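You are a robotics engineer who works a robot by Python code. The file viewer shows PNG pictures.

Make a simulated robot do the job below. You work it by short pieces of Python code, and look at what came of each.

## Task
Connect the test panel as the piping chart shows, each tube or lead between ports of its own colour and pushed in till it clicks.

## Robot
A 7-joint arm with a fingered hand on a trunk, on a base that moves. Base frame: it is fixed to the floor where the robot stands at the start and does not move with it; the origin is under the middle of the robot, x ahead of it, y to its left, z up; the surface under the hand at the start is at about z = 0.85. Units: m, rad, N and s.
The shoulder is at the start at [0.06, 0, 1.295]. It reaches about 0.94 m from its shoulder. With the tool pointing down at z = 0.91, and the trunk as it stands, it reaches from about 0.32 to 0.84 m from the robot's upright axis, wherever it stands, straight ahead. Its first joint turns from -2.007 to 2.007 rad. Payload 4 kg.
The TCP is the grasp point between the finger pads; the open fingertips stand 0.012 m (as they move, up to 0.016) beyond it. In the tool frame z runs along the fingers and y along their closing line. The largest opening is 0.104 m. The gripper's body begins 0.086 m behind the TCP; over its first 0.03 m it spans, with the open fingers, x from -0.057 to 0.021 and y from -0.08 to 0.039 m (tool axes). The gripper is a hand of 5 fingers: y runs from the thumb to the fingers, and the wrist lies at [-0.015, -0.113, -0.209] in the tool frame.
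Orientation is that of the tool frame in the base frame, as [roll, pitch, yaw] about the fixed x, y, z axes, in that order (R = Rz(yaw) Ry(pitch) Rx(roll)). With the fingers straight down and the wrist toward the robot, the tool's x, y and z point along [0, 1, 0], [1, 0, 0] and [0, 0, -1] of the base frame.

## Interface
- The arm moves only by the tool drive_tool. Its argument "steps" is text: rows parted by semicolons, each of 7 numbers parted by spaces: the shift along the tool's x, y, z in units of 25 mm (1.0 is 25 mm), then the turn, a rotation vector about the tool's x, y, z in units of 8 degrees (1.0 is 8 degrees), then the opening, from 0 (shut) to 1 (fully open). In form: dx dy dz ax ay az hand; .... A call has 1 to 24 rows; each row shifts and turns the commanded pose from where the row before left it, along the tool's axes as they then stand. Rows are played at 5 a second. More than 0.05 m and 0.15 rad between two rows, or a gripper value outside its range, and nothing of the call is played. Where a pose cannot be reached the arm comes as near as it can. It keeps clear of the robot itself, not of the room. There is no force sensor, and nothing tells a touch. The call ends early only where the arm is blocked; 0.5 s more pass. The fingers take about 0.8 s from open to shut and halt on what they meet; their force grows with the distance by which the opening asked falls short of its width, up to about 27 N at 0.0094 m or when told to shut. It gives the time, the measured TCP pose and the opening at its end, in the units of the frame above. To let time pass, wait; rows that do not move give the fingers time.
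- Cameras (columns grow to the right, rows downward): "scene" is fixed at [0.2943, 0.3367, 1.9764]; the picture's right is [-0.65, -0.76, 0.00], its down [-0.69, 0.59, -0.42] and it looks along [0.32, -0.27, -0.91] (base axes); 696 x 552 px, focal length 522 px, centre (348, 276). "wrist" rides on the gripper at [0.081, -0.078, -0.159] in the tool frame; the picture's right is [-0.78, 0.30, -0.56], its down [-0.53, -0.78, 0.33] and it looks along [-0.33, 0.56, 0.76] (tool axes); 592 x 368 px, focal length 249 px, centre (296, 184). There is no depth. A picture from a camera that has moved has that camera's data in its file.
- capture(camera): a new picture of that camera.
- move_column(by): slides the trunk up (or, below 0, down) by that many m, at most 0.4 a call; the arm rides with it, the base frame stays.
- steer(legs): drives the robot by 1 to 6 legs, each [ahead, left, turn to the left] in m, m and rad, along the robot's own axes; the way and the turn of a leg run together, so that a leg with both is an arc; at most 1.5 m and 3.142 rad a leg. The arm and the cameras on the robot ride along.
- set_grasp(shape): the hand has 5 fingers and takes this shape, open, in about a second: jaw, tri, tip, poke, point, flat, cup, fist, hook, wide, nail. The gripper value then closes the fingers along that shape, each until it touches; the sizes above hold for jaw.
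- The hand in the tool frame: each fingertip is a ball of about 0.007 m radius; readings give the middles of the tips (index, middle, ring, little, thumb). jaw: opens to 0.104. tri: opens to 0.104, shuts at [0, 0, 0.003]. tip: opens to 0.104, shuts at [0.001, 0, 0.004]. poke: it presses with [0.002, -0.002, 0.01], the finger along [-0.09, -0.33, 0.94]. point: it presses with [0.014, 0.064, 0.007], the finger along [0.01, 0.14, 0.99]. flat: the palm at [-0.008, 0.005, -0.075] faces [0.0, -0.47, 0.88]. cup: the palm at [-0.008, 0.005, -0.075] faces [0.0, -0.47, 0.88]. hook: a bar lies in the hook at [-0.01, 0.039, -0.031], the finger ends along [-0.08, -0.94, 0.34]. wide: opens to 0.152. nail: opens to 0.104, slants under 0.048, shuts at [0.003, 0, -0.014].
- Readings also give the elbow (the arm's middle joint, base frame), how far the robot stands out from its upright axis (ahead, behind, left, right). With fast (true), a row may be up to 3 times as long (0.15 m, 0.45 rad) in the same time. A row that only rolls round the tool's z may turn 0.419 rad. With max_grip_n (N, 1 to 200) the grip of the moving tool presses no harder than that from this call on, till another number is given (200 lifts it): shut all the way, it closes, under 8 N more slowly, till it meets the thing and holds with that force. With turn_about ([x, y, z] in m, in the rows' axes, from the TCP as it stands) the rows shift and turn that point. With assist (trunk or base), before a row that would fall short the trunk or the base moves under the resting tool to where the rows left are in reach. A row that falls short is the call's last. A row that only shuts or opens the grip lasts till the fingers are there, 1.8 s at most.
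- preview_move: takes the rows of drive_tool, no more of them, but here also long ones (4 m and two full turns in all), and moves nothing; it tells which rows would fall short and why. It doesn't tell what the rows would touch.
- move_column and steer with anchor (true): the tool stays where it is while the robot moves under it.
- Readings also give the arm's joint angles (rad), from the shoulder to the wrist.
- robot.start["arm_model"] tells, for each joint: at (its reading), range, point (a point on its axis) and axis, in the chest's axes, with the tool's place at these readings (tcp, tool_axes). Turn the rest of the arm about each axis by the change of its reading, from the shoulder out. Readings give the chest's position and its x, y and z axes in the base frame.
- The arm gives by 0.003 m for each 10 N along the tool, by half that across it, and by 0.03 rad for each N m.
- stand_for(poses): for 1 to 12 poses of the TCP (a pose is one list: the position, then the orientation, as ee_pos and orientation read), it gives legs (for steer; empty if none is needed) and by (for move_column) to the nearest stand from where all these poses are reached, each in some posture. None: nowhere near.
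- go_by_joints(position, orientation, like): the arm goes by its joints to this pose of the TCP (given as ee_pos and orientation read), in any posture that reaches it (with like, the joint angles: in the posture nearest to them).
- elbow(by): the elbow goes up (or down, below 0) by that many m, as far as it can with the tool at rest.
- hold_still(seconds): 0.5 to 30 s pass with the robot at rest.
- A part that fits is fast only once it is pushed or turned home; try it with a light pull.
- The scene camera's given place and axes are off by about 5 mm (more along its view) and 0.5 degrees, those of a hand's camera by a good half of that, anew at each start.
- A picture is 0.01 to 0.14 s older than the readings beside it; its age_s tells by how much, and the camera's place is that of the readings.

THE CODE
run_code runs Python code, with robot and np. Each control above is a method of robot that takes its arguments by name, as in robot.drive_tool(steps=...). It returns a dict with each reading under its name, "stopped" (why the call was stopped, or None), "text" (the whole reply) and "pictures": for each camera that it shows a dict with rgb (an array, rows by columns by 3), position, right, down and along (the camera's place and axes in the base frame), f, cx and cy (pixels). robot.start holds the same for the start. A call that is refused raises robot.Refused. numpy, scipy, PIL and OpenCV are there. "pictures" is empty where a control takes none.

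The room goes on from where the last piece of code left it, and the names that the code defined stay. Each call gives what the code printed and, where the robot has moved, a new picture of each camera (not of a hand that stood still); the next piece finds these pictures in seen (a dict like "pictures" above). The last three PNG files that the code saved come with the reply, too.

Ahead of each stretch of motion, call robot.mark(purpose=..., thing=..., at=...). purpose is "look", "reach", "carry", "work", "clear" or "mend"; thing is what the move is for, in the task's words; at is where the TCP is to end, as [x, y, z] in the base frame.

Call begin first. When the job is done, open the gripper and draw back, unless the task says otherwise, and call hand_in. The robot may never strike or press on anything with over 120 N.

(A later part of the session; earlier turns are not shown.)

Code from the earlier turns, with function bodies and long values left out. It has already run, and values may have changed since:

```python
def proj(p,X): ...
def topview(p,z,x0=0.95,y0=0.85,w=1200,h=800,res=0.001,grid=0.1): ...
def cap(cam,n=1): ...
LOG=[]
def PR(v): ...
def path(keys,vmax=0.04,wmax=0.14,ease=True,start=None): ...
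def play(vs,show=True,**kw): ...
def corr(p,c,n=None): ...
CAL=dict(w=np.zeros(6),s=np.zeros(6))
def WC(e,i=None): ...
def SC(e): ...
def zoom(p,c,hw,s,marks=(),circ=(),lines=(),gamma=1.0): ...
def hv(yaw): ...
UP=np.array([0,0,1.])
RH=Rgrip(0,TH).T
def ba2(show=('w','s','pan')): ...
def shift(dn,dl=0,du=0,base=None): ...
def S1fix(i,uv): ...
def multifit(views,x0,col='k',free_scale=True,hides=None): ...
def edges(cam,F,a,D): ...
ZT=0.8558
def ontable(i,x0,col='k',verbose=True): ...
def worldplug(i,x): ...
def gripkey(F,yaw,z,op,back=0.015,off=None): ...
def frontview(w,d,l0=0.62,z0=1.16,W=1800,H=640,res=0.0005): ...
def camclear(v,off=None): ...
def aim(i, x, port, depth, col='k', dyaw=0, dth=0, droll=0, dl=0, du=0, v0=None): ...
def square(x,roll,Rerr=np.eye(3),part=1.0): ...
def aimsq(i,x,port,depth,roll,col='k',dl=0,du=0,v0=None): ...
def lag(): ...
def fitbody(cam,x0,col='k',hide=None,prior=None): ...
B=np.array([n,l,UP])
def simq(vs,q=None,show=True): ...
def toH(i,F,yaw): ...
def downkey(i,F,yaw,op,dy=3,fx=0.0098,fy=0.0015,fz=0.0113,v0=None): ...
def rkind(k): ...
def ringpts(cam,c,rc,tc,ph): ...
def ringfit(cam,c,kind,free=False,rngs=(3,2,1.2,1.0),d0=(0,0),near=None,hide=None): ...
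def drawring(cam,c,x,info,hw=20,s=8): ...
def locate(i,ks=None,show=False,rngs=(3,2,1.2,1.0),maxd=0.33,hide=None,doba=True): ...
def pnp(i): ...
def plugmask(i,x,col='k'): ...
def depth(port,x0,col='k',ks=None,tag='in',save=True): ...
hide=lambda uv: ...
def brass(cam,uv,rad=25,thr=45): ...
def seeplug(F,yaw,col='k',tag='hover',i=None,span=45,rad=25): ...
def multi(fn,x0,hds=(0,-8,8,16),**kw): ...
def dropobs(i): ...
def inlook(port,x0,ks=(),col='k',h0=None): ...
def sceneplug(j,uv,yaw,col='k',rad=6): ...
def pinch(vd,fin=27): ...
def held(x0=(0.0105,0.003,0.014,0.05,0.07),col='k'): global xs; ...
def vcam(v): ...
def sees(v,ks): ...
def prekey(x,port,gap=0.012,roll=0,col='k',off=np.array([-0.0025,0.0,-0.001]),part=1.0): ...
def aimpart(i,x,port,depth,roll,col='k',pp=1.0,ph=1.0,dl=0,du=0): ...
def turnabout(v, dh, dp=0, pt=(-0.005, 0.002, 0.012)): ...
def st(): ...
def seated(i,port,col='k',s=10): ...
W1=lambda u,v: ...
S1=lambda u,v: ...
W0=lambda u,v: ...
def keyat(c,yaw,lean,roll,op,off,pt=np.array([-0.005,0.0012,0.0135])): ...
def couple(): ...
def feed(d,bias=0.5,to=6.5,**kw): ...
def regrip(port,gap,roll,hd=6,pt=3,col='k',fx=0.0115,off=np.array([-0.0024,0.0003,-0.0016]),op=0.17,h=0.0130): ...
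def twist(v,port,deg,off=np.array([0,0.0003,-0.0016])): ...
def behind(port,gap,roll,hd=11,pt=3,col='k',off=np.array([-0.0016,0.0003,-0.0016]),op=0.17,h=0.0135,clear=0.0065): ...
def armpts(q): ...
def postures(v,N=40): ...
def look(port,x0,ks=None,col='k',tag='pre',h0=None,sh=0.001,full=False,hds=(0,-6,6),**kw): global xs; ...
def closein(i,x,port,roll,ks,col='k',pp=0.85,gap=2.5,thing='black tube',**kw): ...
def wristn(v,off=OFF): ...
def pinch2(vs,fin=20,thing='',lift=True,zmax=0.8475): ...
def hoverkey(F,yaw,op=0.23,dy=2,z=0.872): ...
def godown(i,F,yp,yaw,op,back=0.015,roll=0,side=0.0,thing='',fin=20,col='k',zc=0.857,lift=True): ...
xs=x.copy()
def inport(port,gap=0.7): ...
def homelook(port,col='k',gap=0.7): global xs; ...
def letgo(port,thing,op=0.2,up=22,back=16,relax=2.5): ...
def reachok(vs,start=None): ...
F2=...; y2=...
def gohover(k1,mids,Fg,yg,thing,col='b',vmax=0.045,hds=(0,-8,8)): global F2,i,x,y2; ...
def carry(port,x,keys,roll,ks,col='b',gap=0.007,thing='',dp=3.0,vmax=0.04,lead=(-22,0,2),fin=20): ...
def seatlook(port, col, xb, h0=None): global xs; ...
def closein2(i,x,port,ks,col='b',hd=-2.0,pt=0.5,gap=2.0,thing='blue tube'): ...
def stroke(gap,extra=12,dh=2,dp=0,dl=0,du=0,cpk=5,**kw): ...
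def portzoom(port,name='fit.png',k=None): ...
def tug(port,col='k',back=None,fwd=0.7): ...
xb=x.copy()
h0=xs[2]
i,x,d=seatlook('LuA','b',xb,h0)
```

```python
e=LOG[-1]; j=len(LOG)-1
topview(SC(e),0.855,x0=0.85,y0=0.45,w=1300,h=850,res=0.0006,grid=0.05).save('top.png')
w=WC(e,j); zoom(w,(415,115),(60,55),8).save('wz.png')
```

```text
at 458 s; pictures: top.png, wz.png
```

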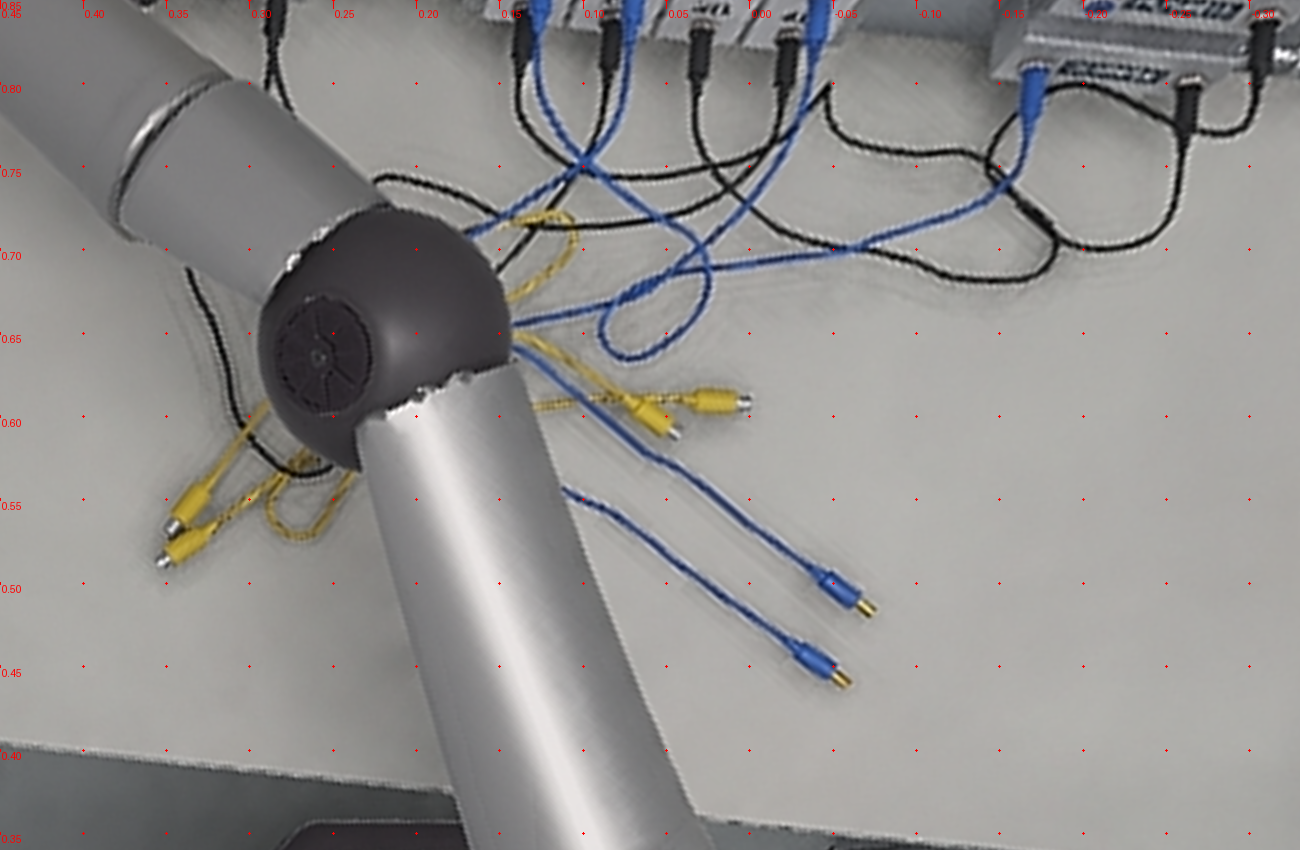

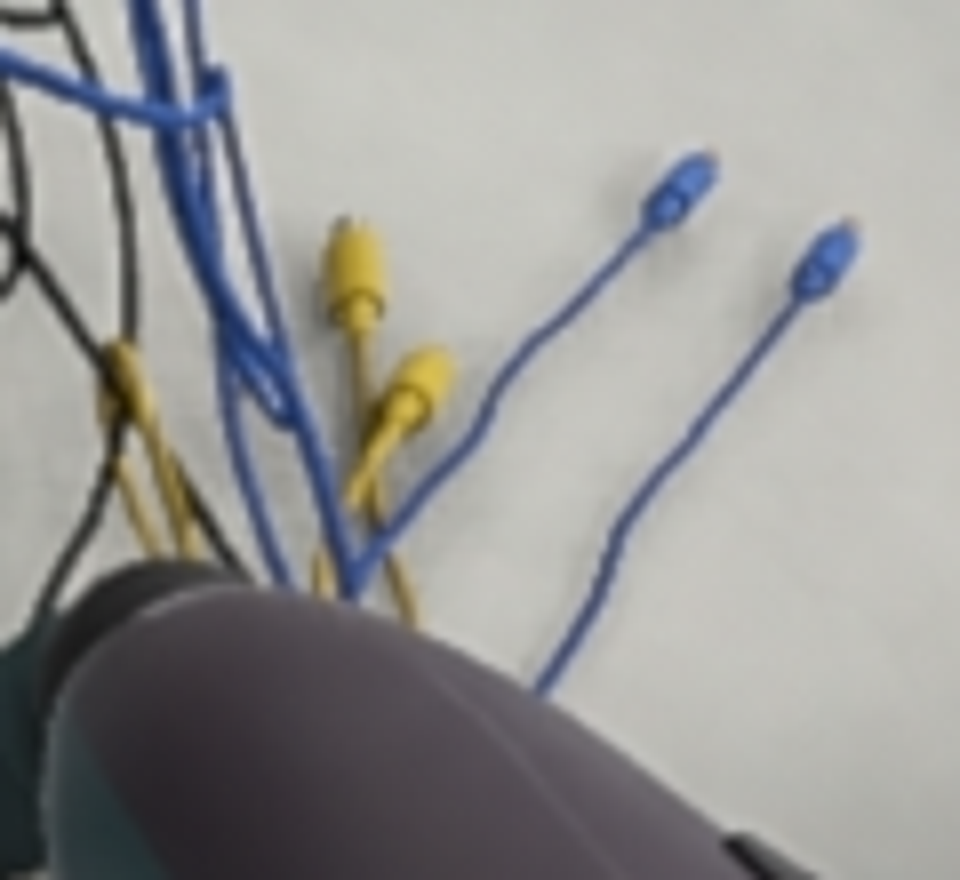

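```python
s=SC(e)
for P in ([0.4845,-0.071,ZT],[0.443,-0.056,ZT]): print(proj(s,np.array(P)))
FU,yU=sceneplug(j,proj(s,np.array([0.4845,-0.071,ZT])),-125,'b',rad=5)
FL,yL=sceneplug(j,proj(s,np.array([0.443,-0.056,ZT])),-125,'b',rad=5)
print((FL-FU)@hv(yU),(FL-FU)@np.cross(UP,hv(yU)))
hov=hoverkey(FU,yU,0.23,2)
vo=shift(2.0); vo[6]=0.2; u=B@(PR(vo)[1]@RH[:,2]); k1=shift(-19,u[1]*21,u[2]*21,base=vo)
h1=hov.copy(); h1[2]=0.905
mids=[[0.725,0.335,1.03,-25,27,1,0.23],[0.60,0.13,1.0,-80,30,0,0.23],h1,hov]
vs=path([k1]+mids,vmax=0.045,start=vo); print(len(vs),reachok(vs)); Q=simq(vs,show=False); print(np.round(Q[::3],2)); print(max(wristn(v)[0] for v in vs),max(wristn(v)[1] for v in vs),min(camclear(v) for v in vs)); print(hov)
```

```text
[430.4946 323.2781]
[438.7137 340.6224]
scene plug front [ 0.4888 -0.0643  0.8558] heading -126.0
scene plug front [ 0.4457 -0.0491  0.8558] heading -126.0
0.013064969264147549 -0.043785128350696007
18 True
[[-0.41  1.38  0.75  0.59  1.81 -1.74 -0.37]
 [-0.37  1.03  0.5   1.19  2.18 -1.67  0.13]
 [-0.24  0.96  0.47  1.37  2.37 -1.68  0.43]
 [ 0.04  0.97  0.57  1.48  2.45 -1.68  0.69]
 [ 0.43  1.02  0.7   1.6   2.45 -1.63  0.91]
 [ 0.8   1.17  0.74  1.6   2.38 -1.58  1.04]]
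0.692 0.581 22.6
[   0.4969   -0.0569    0.872  -124.       30.        0.        0.23  ]
at 458 s; pictures: scene, wrist
```

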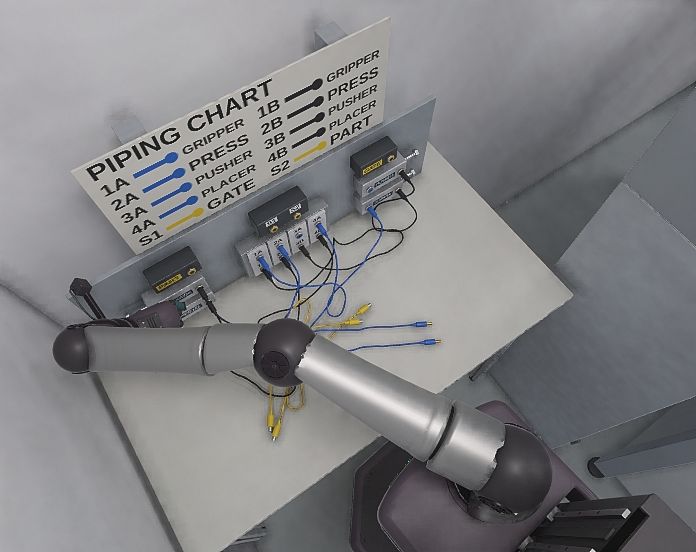

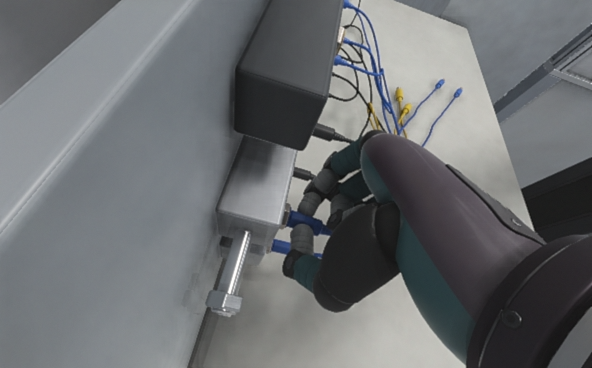

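```python
k1=letgo('LuA','blue tube',relax=2.0,up=21,back=19)
gohover(k1,mids,FU,yU,'blue tube, plug for 3A','b')
e=LOG[-1]; topview(SC(e),0.855,x0=0.85,y0=0.45,w=1300,h=850,res=0.0006,grid=0.05).save('top.png')
```

```text
t 464.8 pos [ 0.4956 -0.0576  0.8714] err mm [-1.3 -0.7 -0.6] deg [-0.09  0.22 -0.18] open 0.024 q [ 0.69  1.22  0.53  1.54  2.46 -1.43  0.96] elb [0.4559, -0.087, 1.3266] chest [0.1415, 0.1196, 1.2054]
[  7.7   0.1 -16.3] {'end': (5, -0.43), 'body': (15, 0.02), 'front': (6, 0.11), 'tip': (15, -0.06), 'rim': (5, -0.04), 'rear': (3, -0.36)} [ 0.4899 -0.0642  0.8558] -126.9
at 465 s; pictures: scene, wrist, fit.png, top.png
```

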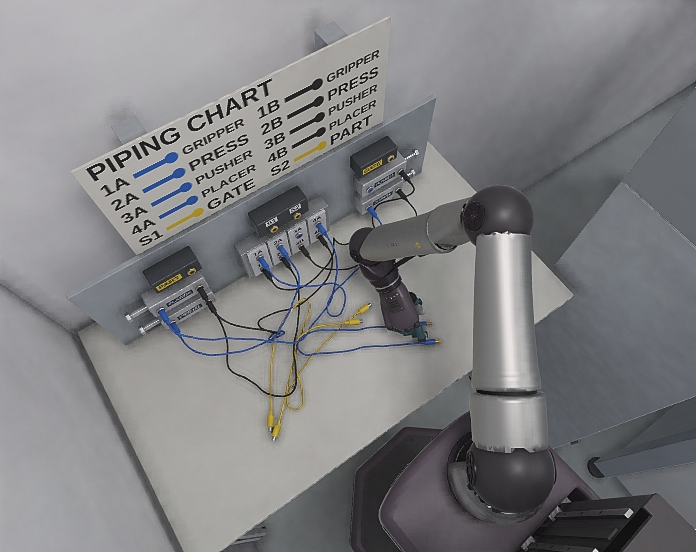

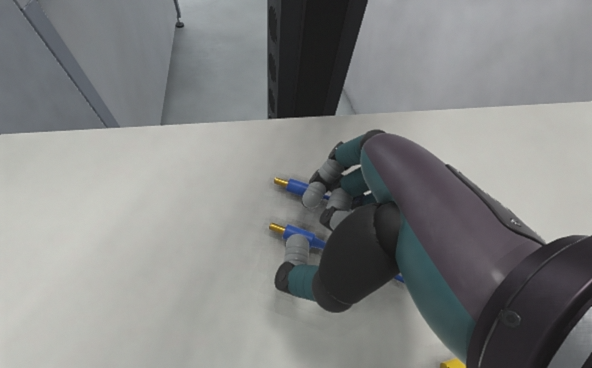

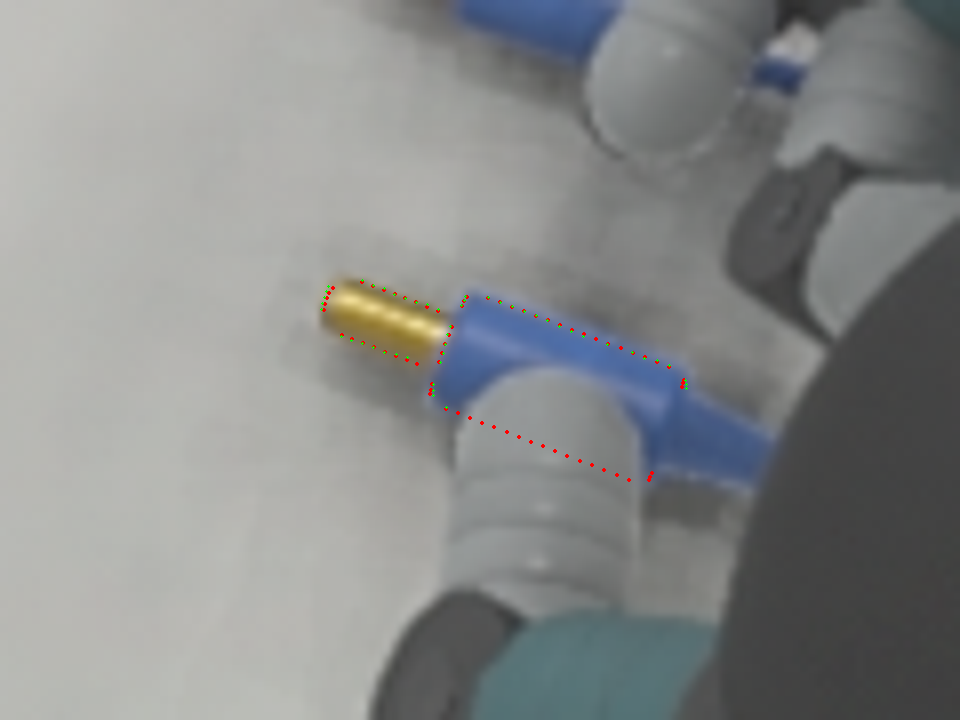

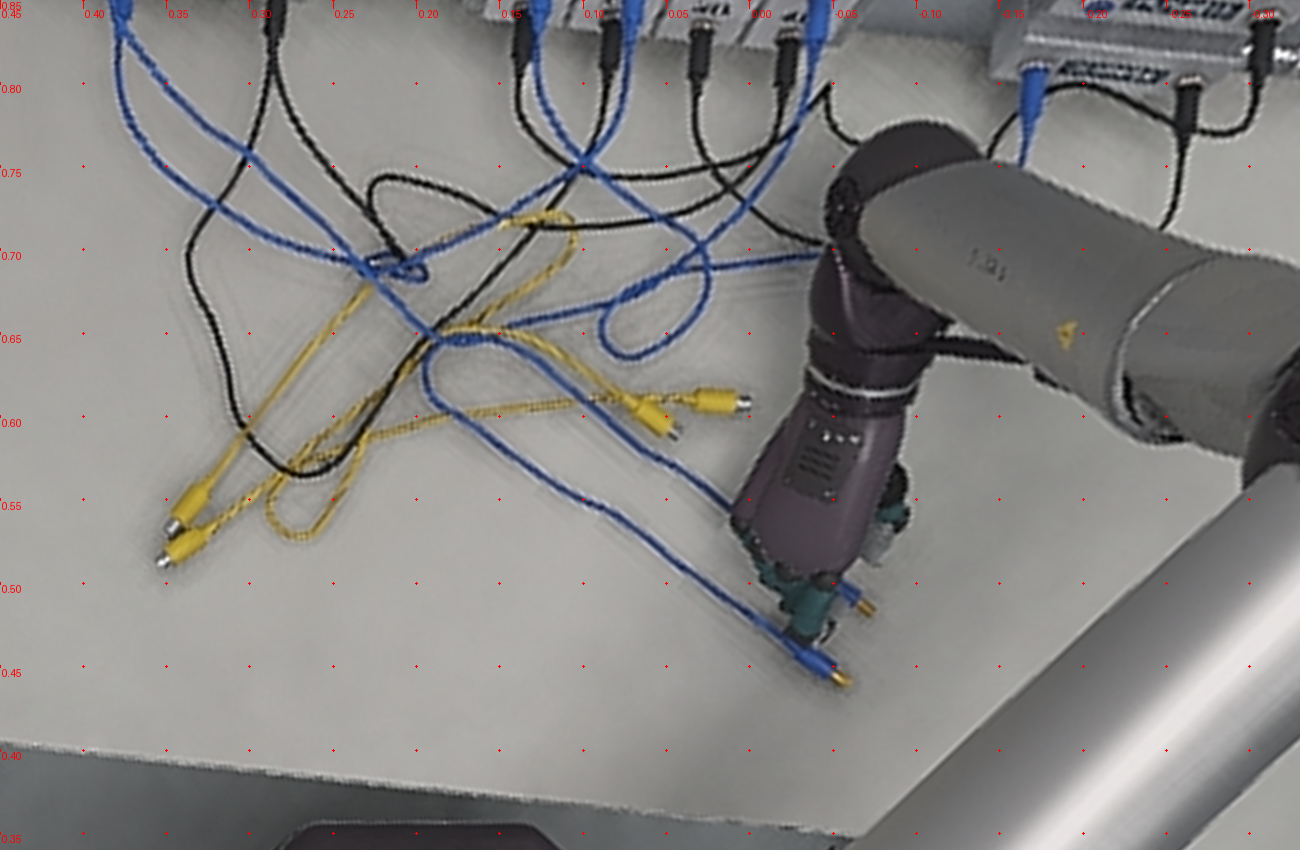

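```python
if godown(i,F2,y2,-126.5,0.23,back=0.0162,side=0.0005,thing='blue tube, plug for 3A',col='b'): i,x=held((0.0105,0.0023,0.012,0.02,0.03),'b')
```

```text
t 465.9 pos [ 0.4969 -0.0551  0.8433] err mm [-2.  -1.1 -0.1] deg [-0.14  0.33 -0.17] open 0.0238 q [ 0.68  1.3   0.51  1.48  2.47 -1.41  0.98] elb [0.4607, -0.0915, 1.2996] chest [0.1415, 0.1196, 1.2055]
t 468.1 pos [ 0.4965 -0.0548  0.8606] err mm [-2.4 -0.8 -0.8] deg [-0.05  0.26 -0.11] open 0.0063 q [ 0.69  1.25  0.52  1.51  2.48 -1.42  0.98] elb [0.4558, -0.0906, 1.3145] chest [0.1415, 0.1196, 1.2054]
fit [10.2  3.3 12.1] [ 1.2 -3.8] {'end': (5, 0.0), 'body': (7, 0.04), 'front': (6, -0.07), 'tip': (16, -0.08), 'rim': (5, 0.05), 'rear': (1, -0.02)}
tips [[-3.0, -9.0, 14.3], [-5.2, 13.0, 14.9]] op 0.0063
at 468 s; pictures: scene, wrist, fit.png
```

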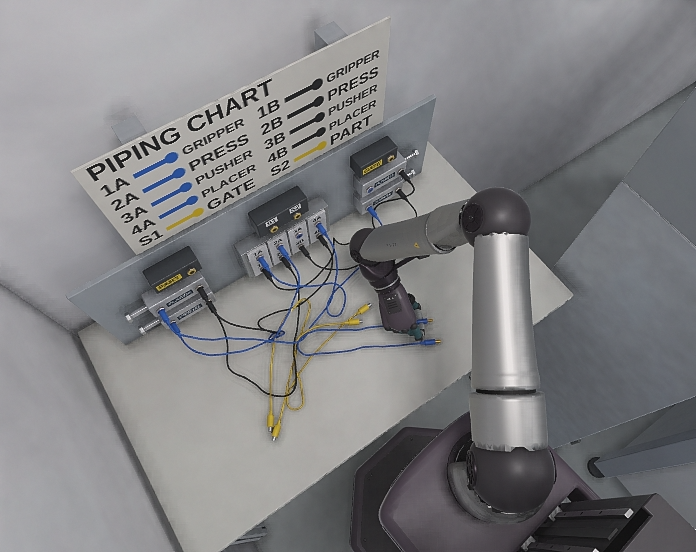

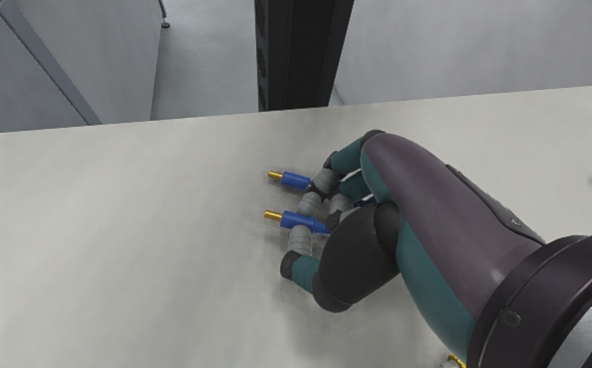

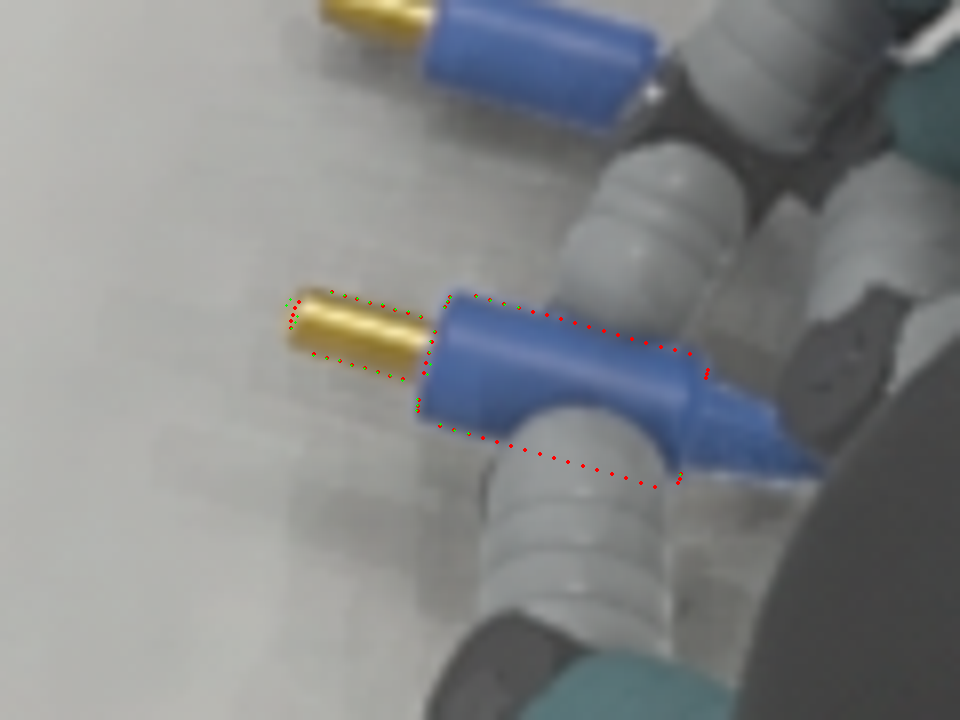

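```python
s=cap('scene',12); s=corr(s,CAL['s'])
zoom(s,(322,340),(62,48),11).save('sz.png')
```

```text
at 468 s; pictures: sz.png
```

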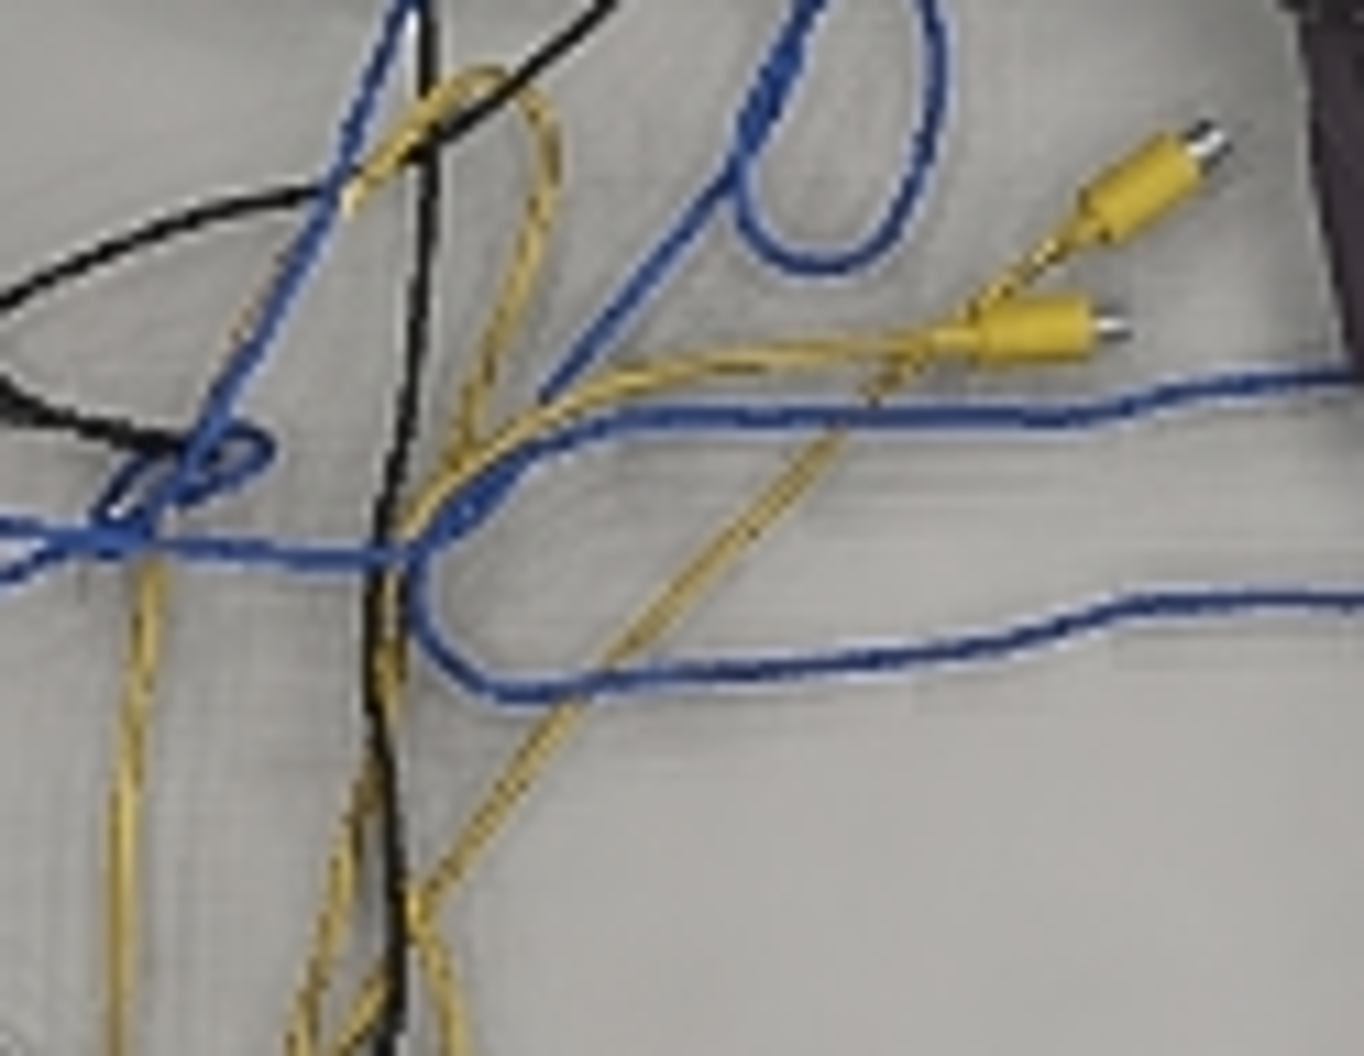

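```python
ks=['3A','2A','4A','3B','2B','4B','1A','S1','S2']
xg=x.copy(); xg[4]+=np.radians(6); pk=prekey(xg,'3A',0.006,0,'b'); print(pk.round(3),sees(pk,ks))
keys=[[0.505,-0.052,0.90,-122,30,0,0],[0.60,-0.02,0.99,-62,29,0,0],[0.70,0.045,0.992,-14,28,0,0]]
i,x,d=carry('3A',x,keys,0,ks,'b',gap=0.006,thing='blue tube, plug for 3A',dp=6)
```

```text
[ 0.772  0.047  0.96  -7.393 27.81   0.     0.   ] {'3A': ([260, 211], 0.18, 0.15), '2A': ([230, 282], 0.17, 0.16), '4A': ([282, 160], 0.21, 0.13), '3B': ([259, 238], 0.23, 0.12), '2B': ([236, 296], 0.22, 0.12), '4B': ([277, 192], 0.25, 0.11), '1A': None, 'S1': ([205, 241], 0.09, 0.3), 'S2': ([265, 128], 0.12, 0.23)}
camera room 37.3 wrist 0.659 q [ 0.21  0.96  0.45  1.62  1.61 -1.06 -0.11]
t 473.0 pos [0.7705 0.0442 0.9587] err mm [-1.1 -2.5 -1. ] deg [-0.15  0.27 -0.04] open 0.0055 q [ 0.37  1.04  0.68  1.63  1.47 -1.21 -0.11] elb [0.4786, 0.0111, 1.3819] chest [0.1421, 0.1201, 1.2035]
fit [10.9  4.  13.7] [2.7 3.1] {'end': (5, -0.13), 'body': (8, 0.05), 'front': (6, 0.03), 'tip': (16, 0.04), 'rim': (5, -0.1), 'rear': (3, -0.05)}
resid {'3A': [0.1, 0.2], '2A': [0.2, -0.2], '4A': [0.0, 0.2], '3B': [-0.2, 0.2], '4B': [-0.0, -0.0], 'S2': [-0.1, -0.2]} nz [ 0.5 -0.   0.2  0.6 -0.1  0.1]
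tip end - hole (in, left, up) mm [-5.6  0.9  2.5]  heading/pitch deg [1.4 0.7]
 with own rim: [-5.6  0.9  2.5]
 tips [[-3.3, -8.0, 14.1], [-5.2, 13.0, 14.9]] height at pinch 12.8 op 0.0055 lag [-0.8 -2.6 -1. ]
at 473 s; pictures: scene, wrist, fit.png
```

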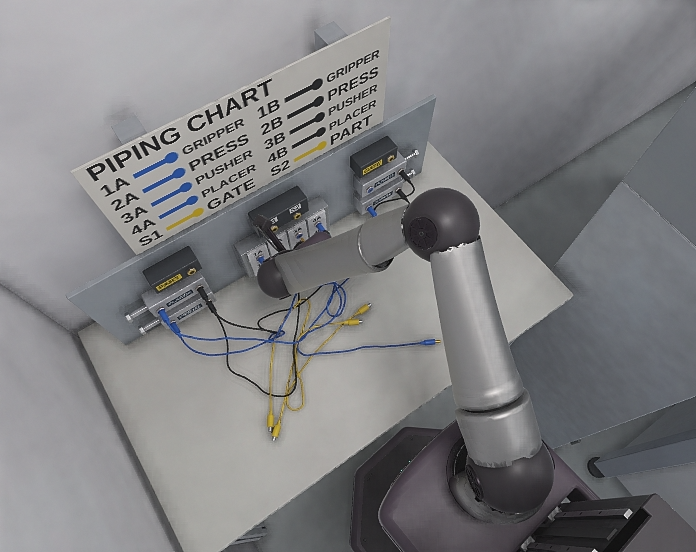

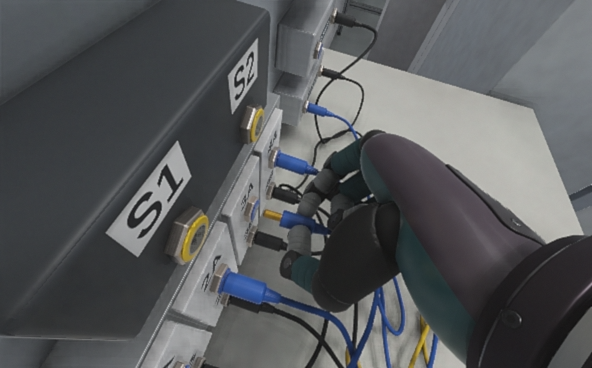

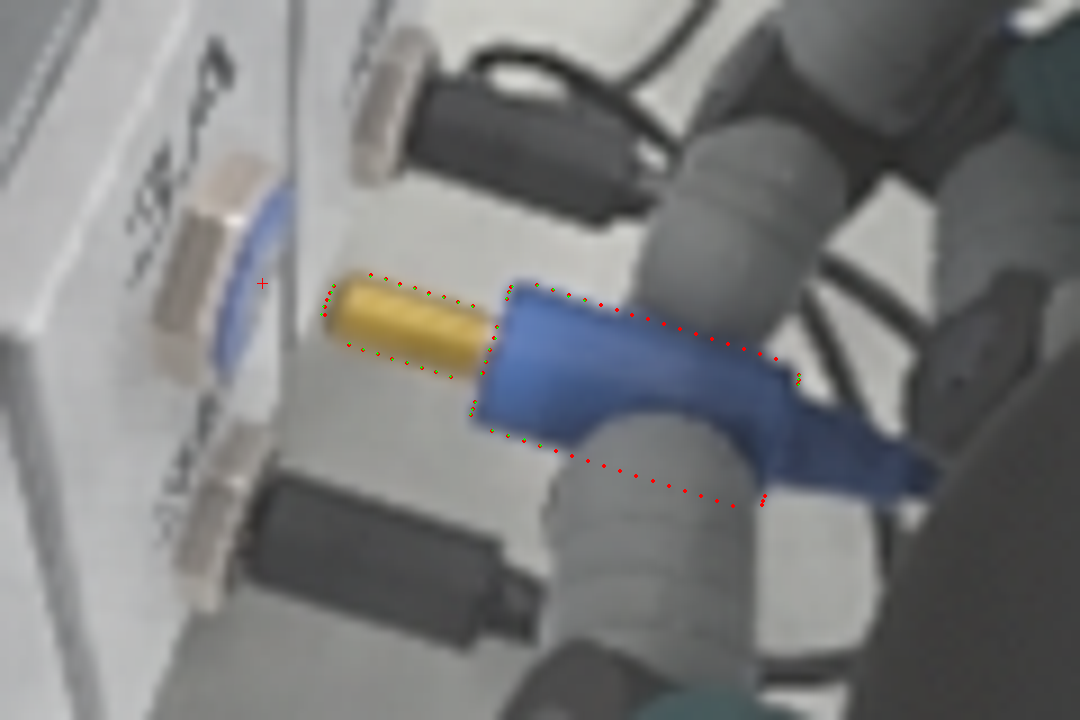

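```python
xs[2]=12.5e-3
x1=x.copy(); x1[1]-=0.0002; x1[2]-=0.0005
i,x,d=closein2(i,x1,'3A',ks,'b',hd=-1.5,pt=0.5,thing='blue tube')
```

```text
[  0.775    0.0469   0.9577 -10.2862  27.5799   0.       0.    ] camera room 34.6
fit [10.8  3.5 12.7] [1.5 0.5] {'end': (5, 0.08), 'body': (8, 0.03), 'front': (6, -0.09), 'tip': (16, 0.04), 'rim': (5, 0.05), 'rear': (3, -0.05)}
resid {'3A': [0.1, -0.0], '2A': [-0.1, 0.1], '4A': [-0.2, 0.2], '3B': [-0.2, 0.1], '4B': [-0.1, 0.0], 'S1': [-0.1, -0.2], 'S2': [0.5, 0.0]} nz [ 0.  -0.4 -0.1  1.4  0.5 -0.7]
tip end - hole (in, left, up) mm [-2.2 -0.5 -1.3]  heading/pitch deg [-2.7 -1.9]
 with own rim: [-2.2 -0.5 -1.3]
 tips [[-3.3, -8.0, 14.1], [-5.2, 13.0, 14.9]] height at pinch 12.5 op 0.0055 lag [-1.6 -1.5 -0.9]
at 474 s; pictures: scene, wrist, fit.png
```

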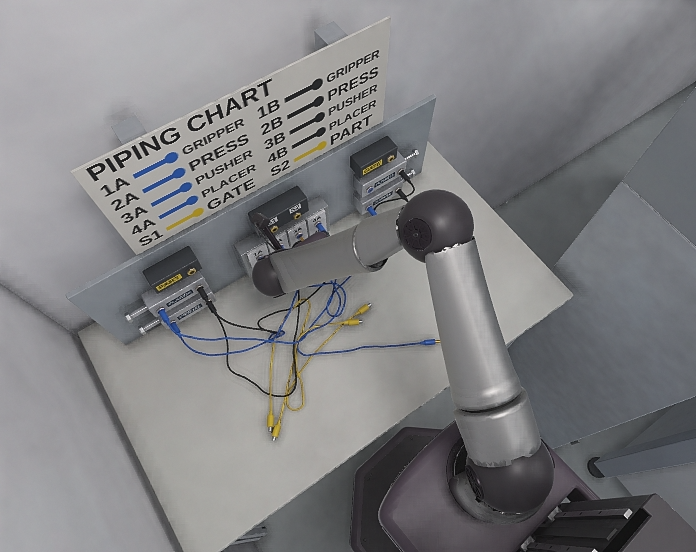

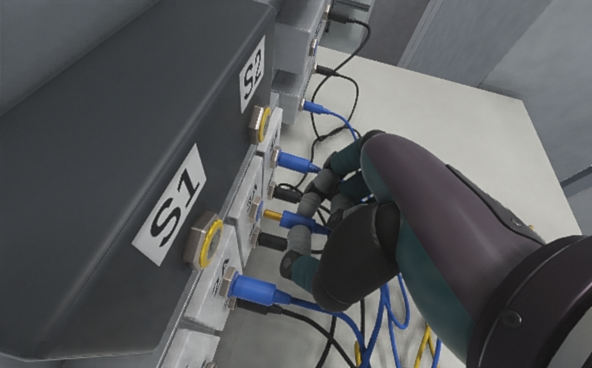

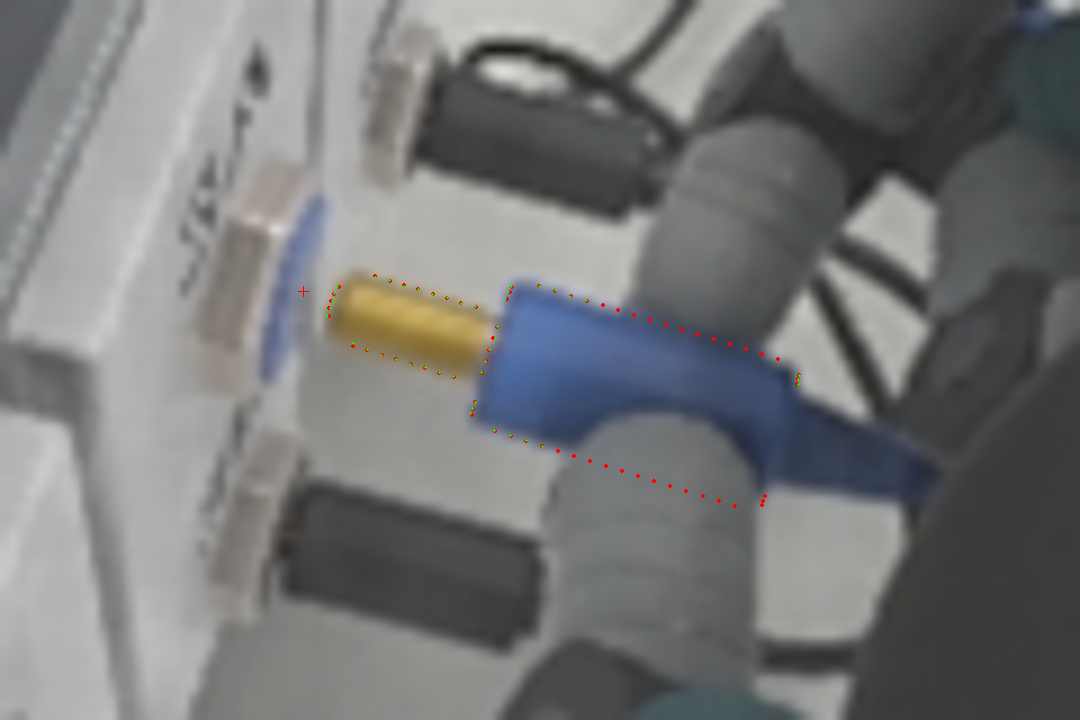

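```python
feed(d,bias=0.45,to=5,show=False); st(); i,x,d=inlook('3A',x,col='b')
```

```text
lag [-4.7 -1.2 -1.1] pos [768.  129.2 957.2] tips [[-4.4, -8.8, 14.4], [-6.0, 12.6, 14.9]] op 0.0063
in hand [ 9.2  3.  12.4] [1.9 0.4] tips [[-4.4, -8.8, 14.4], [-6.0, 12.6, 14.9]] lag [-4.7 -1.2 -1.1] op 0.0063
tip end - hole (in, left, up) mm [ 0.  -0.7 -1.4]  heading/pitch deg [-2.3 -2.2]
body gap mm 13.4
at 475 s; pictures: scene, wrist, fit.png
```

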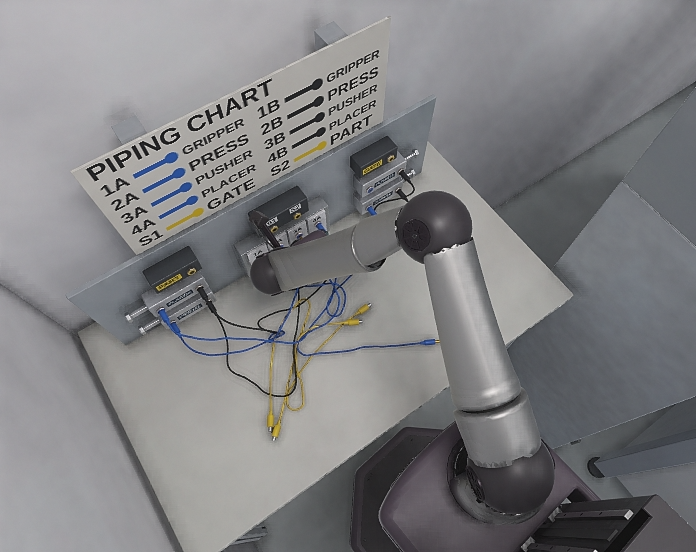

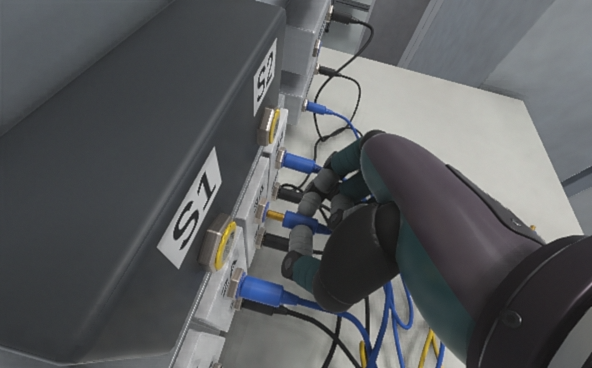

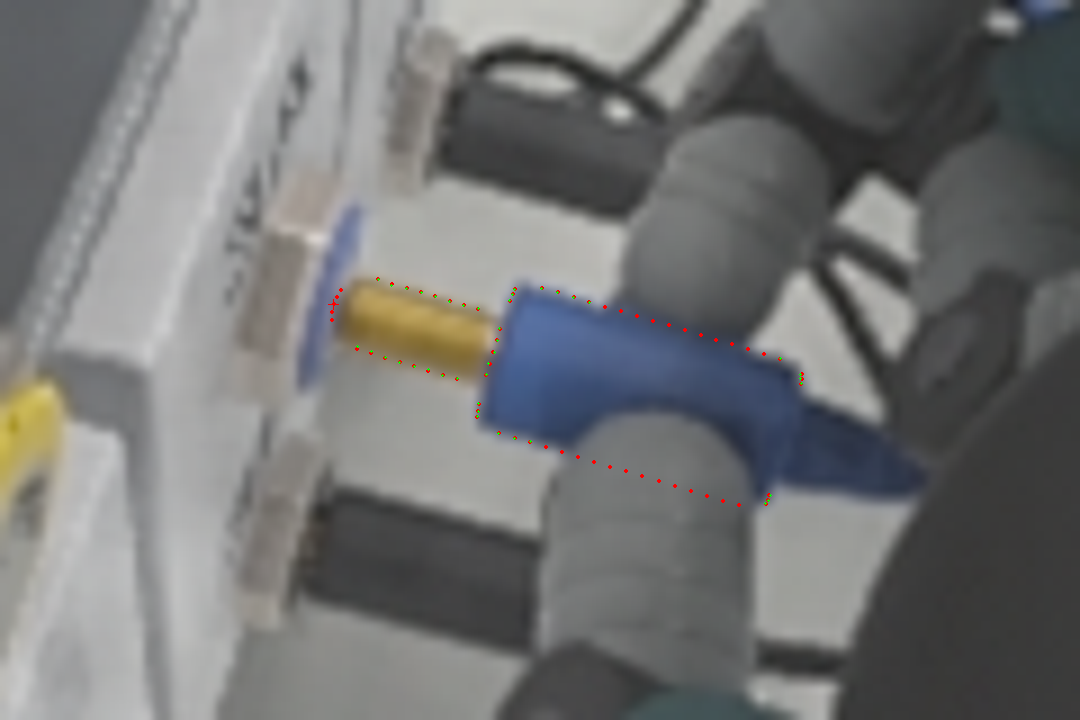

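```python
robot.mark(purpose='mend',thing='blue tube into port 3A',at=[float(a) for a in shift(1,0.6,1.4)[:3]])
cp=couple(); print(cp); q=np.array([0.55,1.45])-cp
play([shift(-5.3,*(-cp)),shift(-5.6,*q),shift(-3.2,*q),shift(0.6,*(q+cp))],show=False); st(); i,x,d=inlook('3A',x,col='b')
```

```text
[-0.0126 -0.3374]
lag [-3.4 -1.3 -1.5] pos [769.8 129.6 958.2] tips [[-2.2, -8.8, 14.9], [-4.1, 13.0, 14.5]] op 0.0054
in hand [10.2  3.1 12.8] [2.1 2.1] tips [[-2.2, -8.8, 14.9], [-4.1, 13.0, 14.5]] lag [-3.4 -1.3 -1.5] op 0.0054
tip end - hole (in, left, up) mm [4.1 0.1 0.5]  heading/pitch deg [-2.1 -0.4]
body gap mm 9.4
at 477 s; pictures: scene, wrist, fit.png
```

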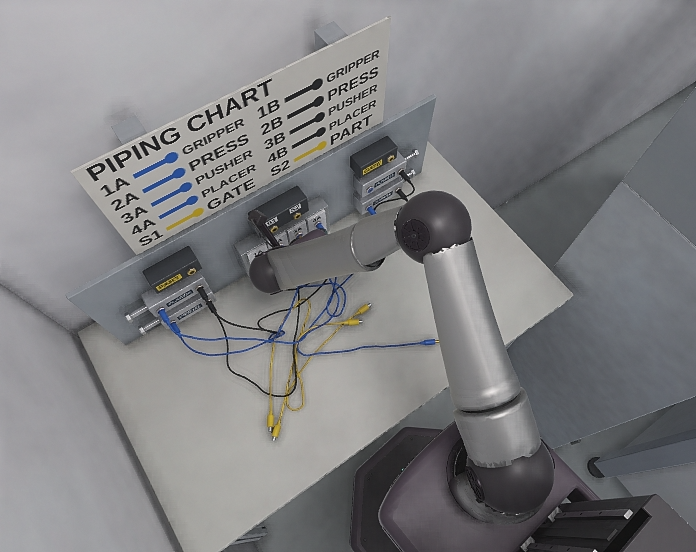

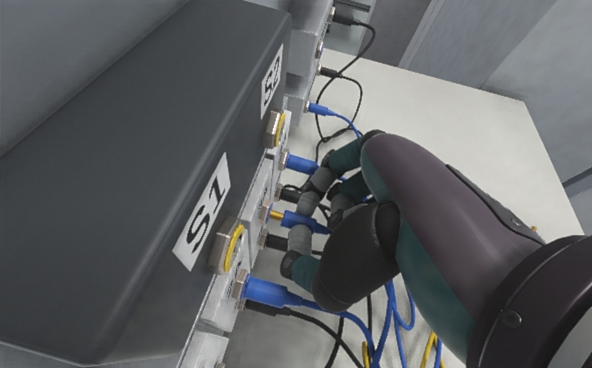

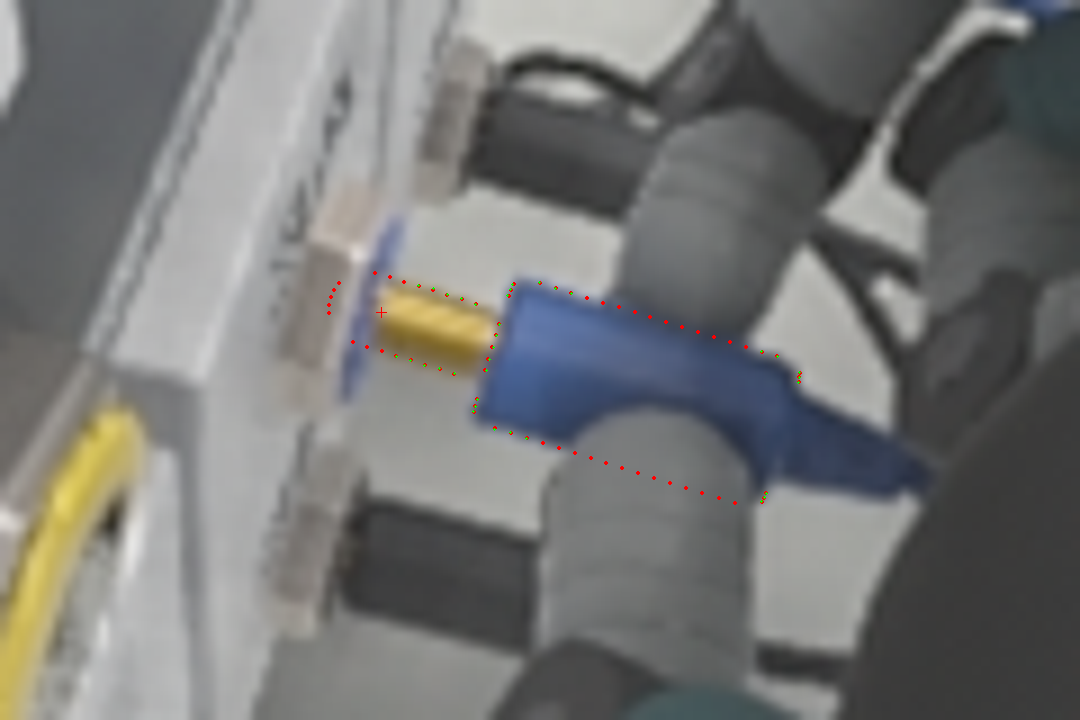

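```python
xb=x.copy(); h0=xs[2]
robot.mark(purpose='work',thing='blue tube into port 3A',at=[float(a) for a in shift(12)[:3]])
stroke(9.4,12,dh=2,dp=0.5,dl=0.7,du=-0.1,cpk=5.5,max_grip_n=22); i,x,d=seatlook('3A','b',xb,h0)
```

```text
lag [-10.1  -2.7  -0.7] pos [784.3 129.3 957.2] tips [[-3.5, -9.5, 14.4], [-7.6, 12.4, 13.6]] op 0.0054
in hand [ 6.1  2.4 13.1] [3.7 3.3] {'rear': 6, 'body': 8} tips [[-3.5, -9.5, 14.4], [-7.6, 12.4, 13.6]] lag [-10.1  -2.7  -0.7] op 0.0054
tip end - hole (in, left, up) mm [13.3 -0.2  0.2]  heading/pitch deg [-2.4  0.1]
body gap mm 0.2
at 478 s; pictures: scene, wrist, fit.png
```

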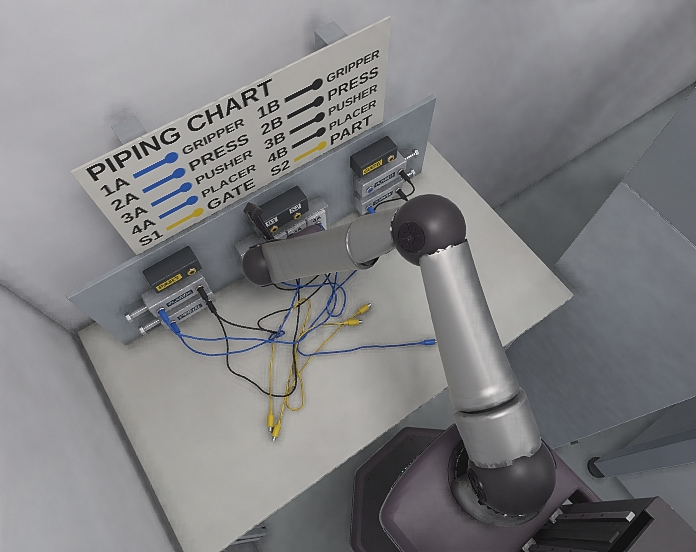

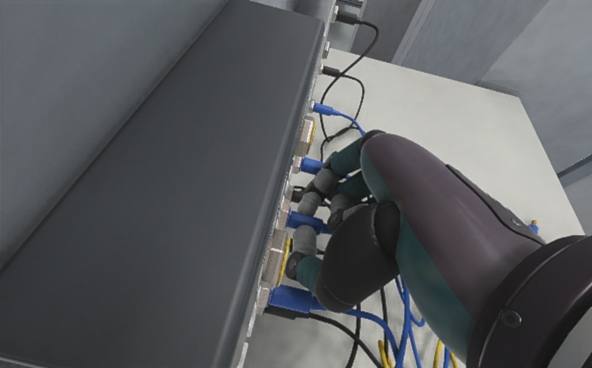

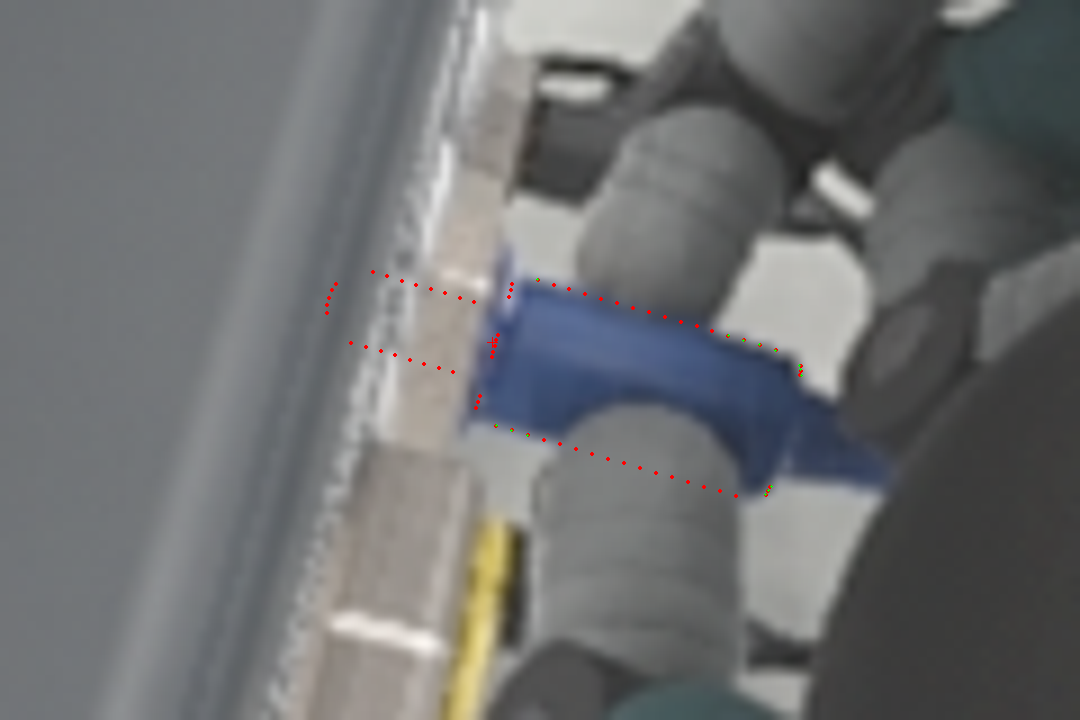

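```python
tug('3A','b',fwd=1.0)
e=LOG[-1]; j=len(LOG)-1
topview(SC(e),0.855,x0=0.85,y0=0.45,w=1300,h=850,res=0.0006,grid=0.05).save('top.png')
```

```text
lag [ 1.5 -0.5  0. ] pos [781.3 130.1 958.2] tips [[-2.8, -8.2, 13.5], [-5.7, 11.4, 13.5]] op 0.0043
at 479 s; pictures: scene, wrist, fit.png, top.png
```

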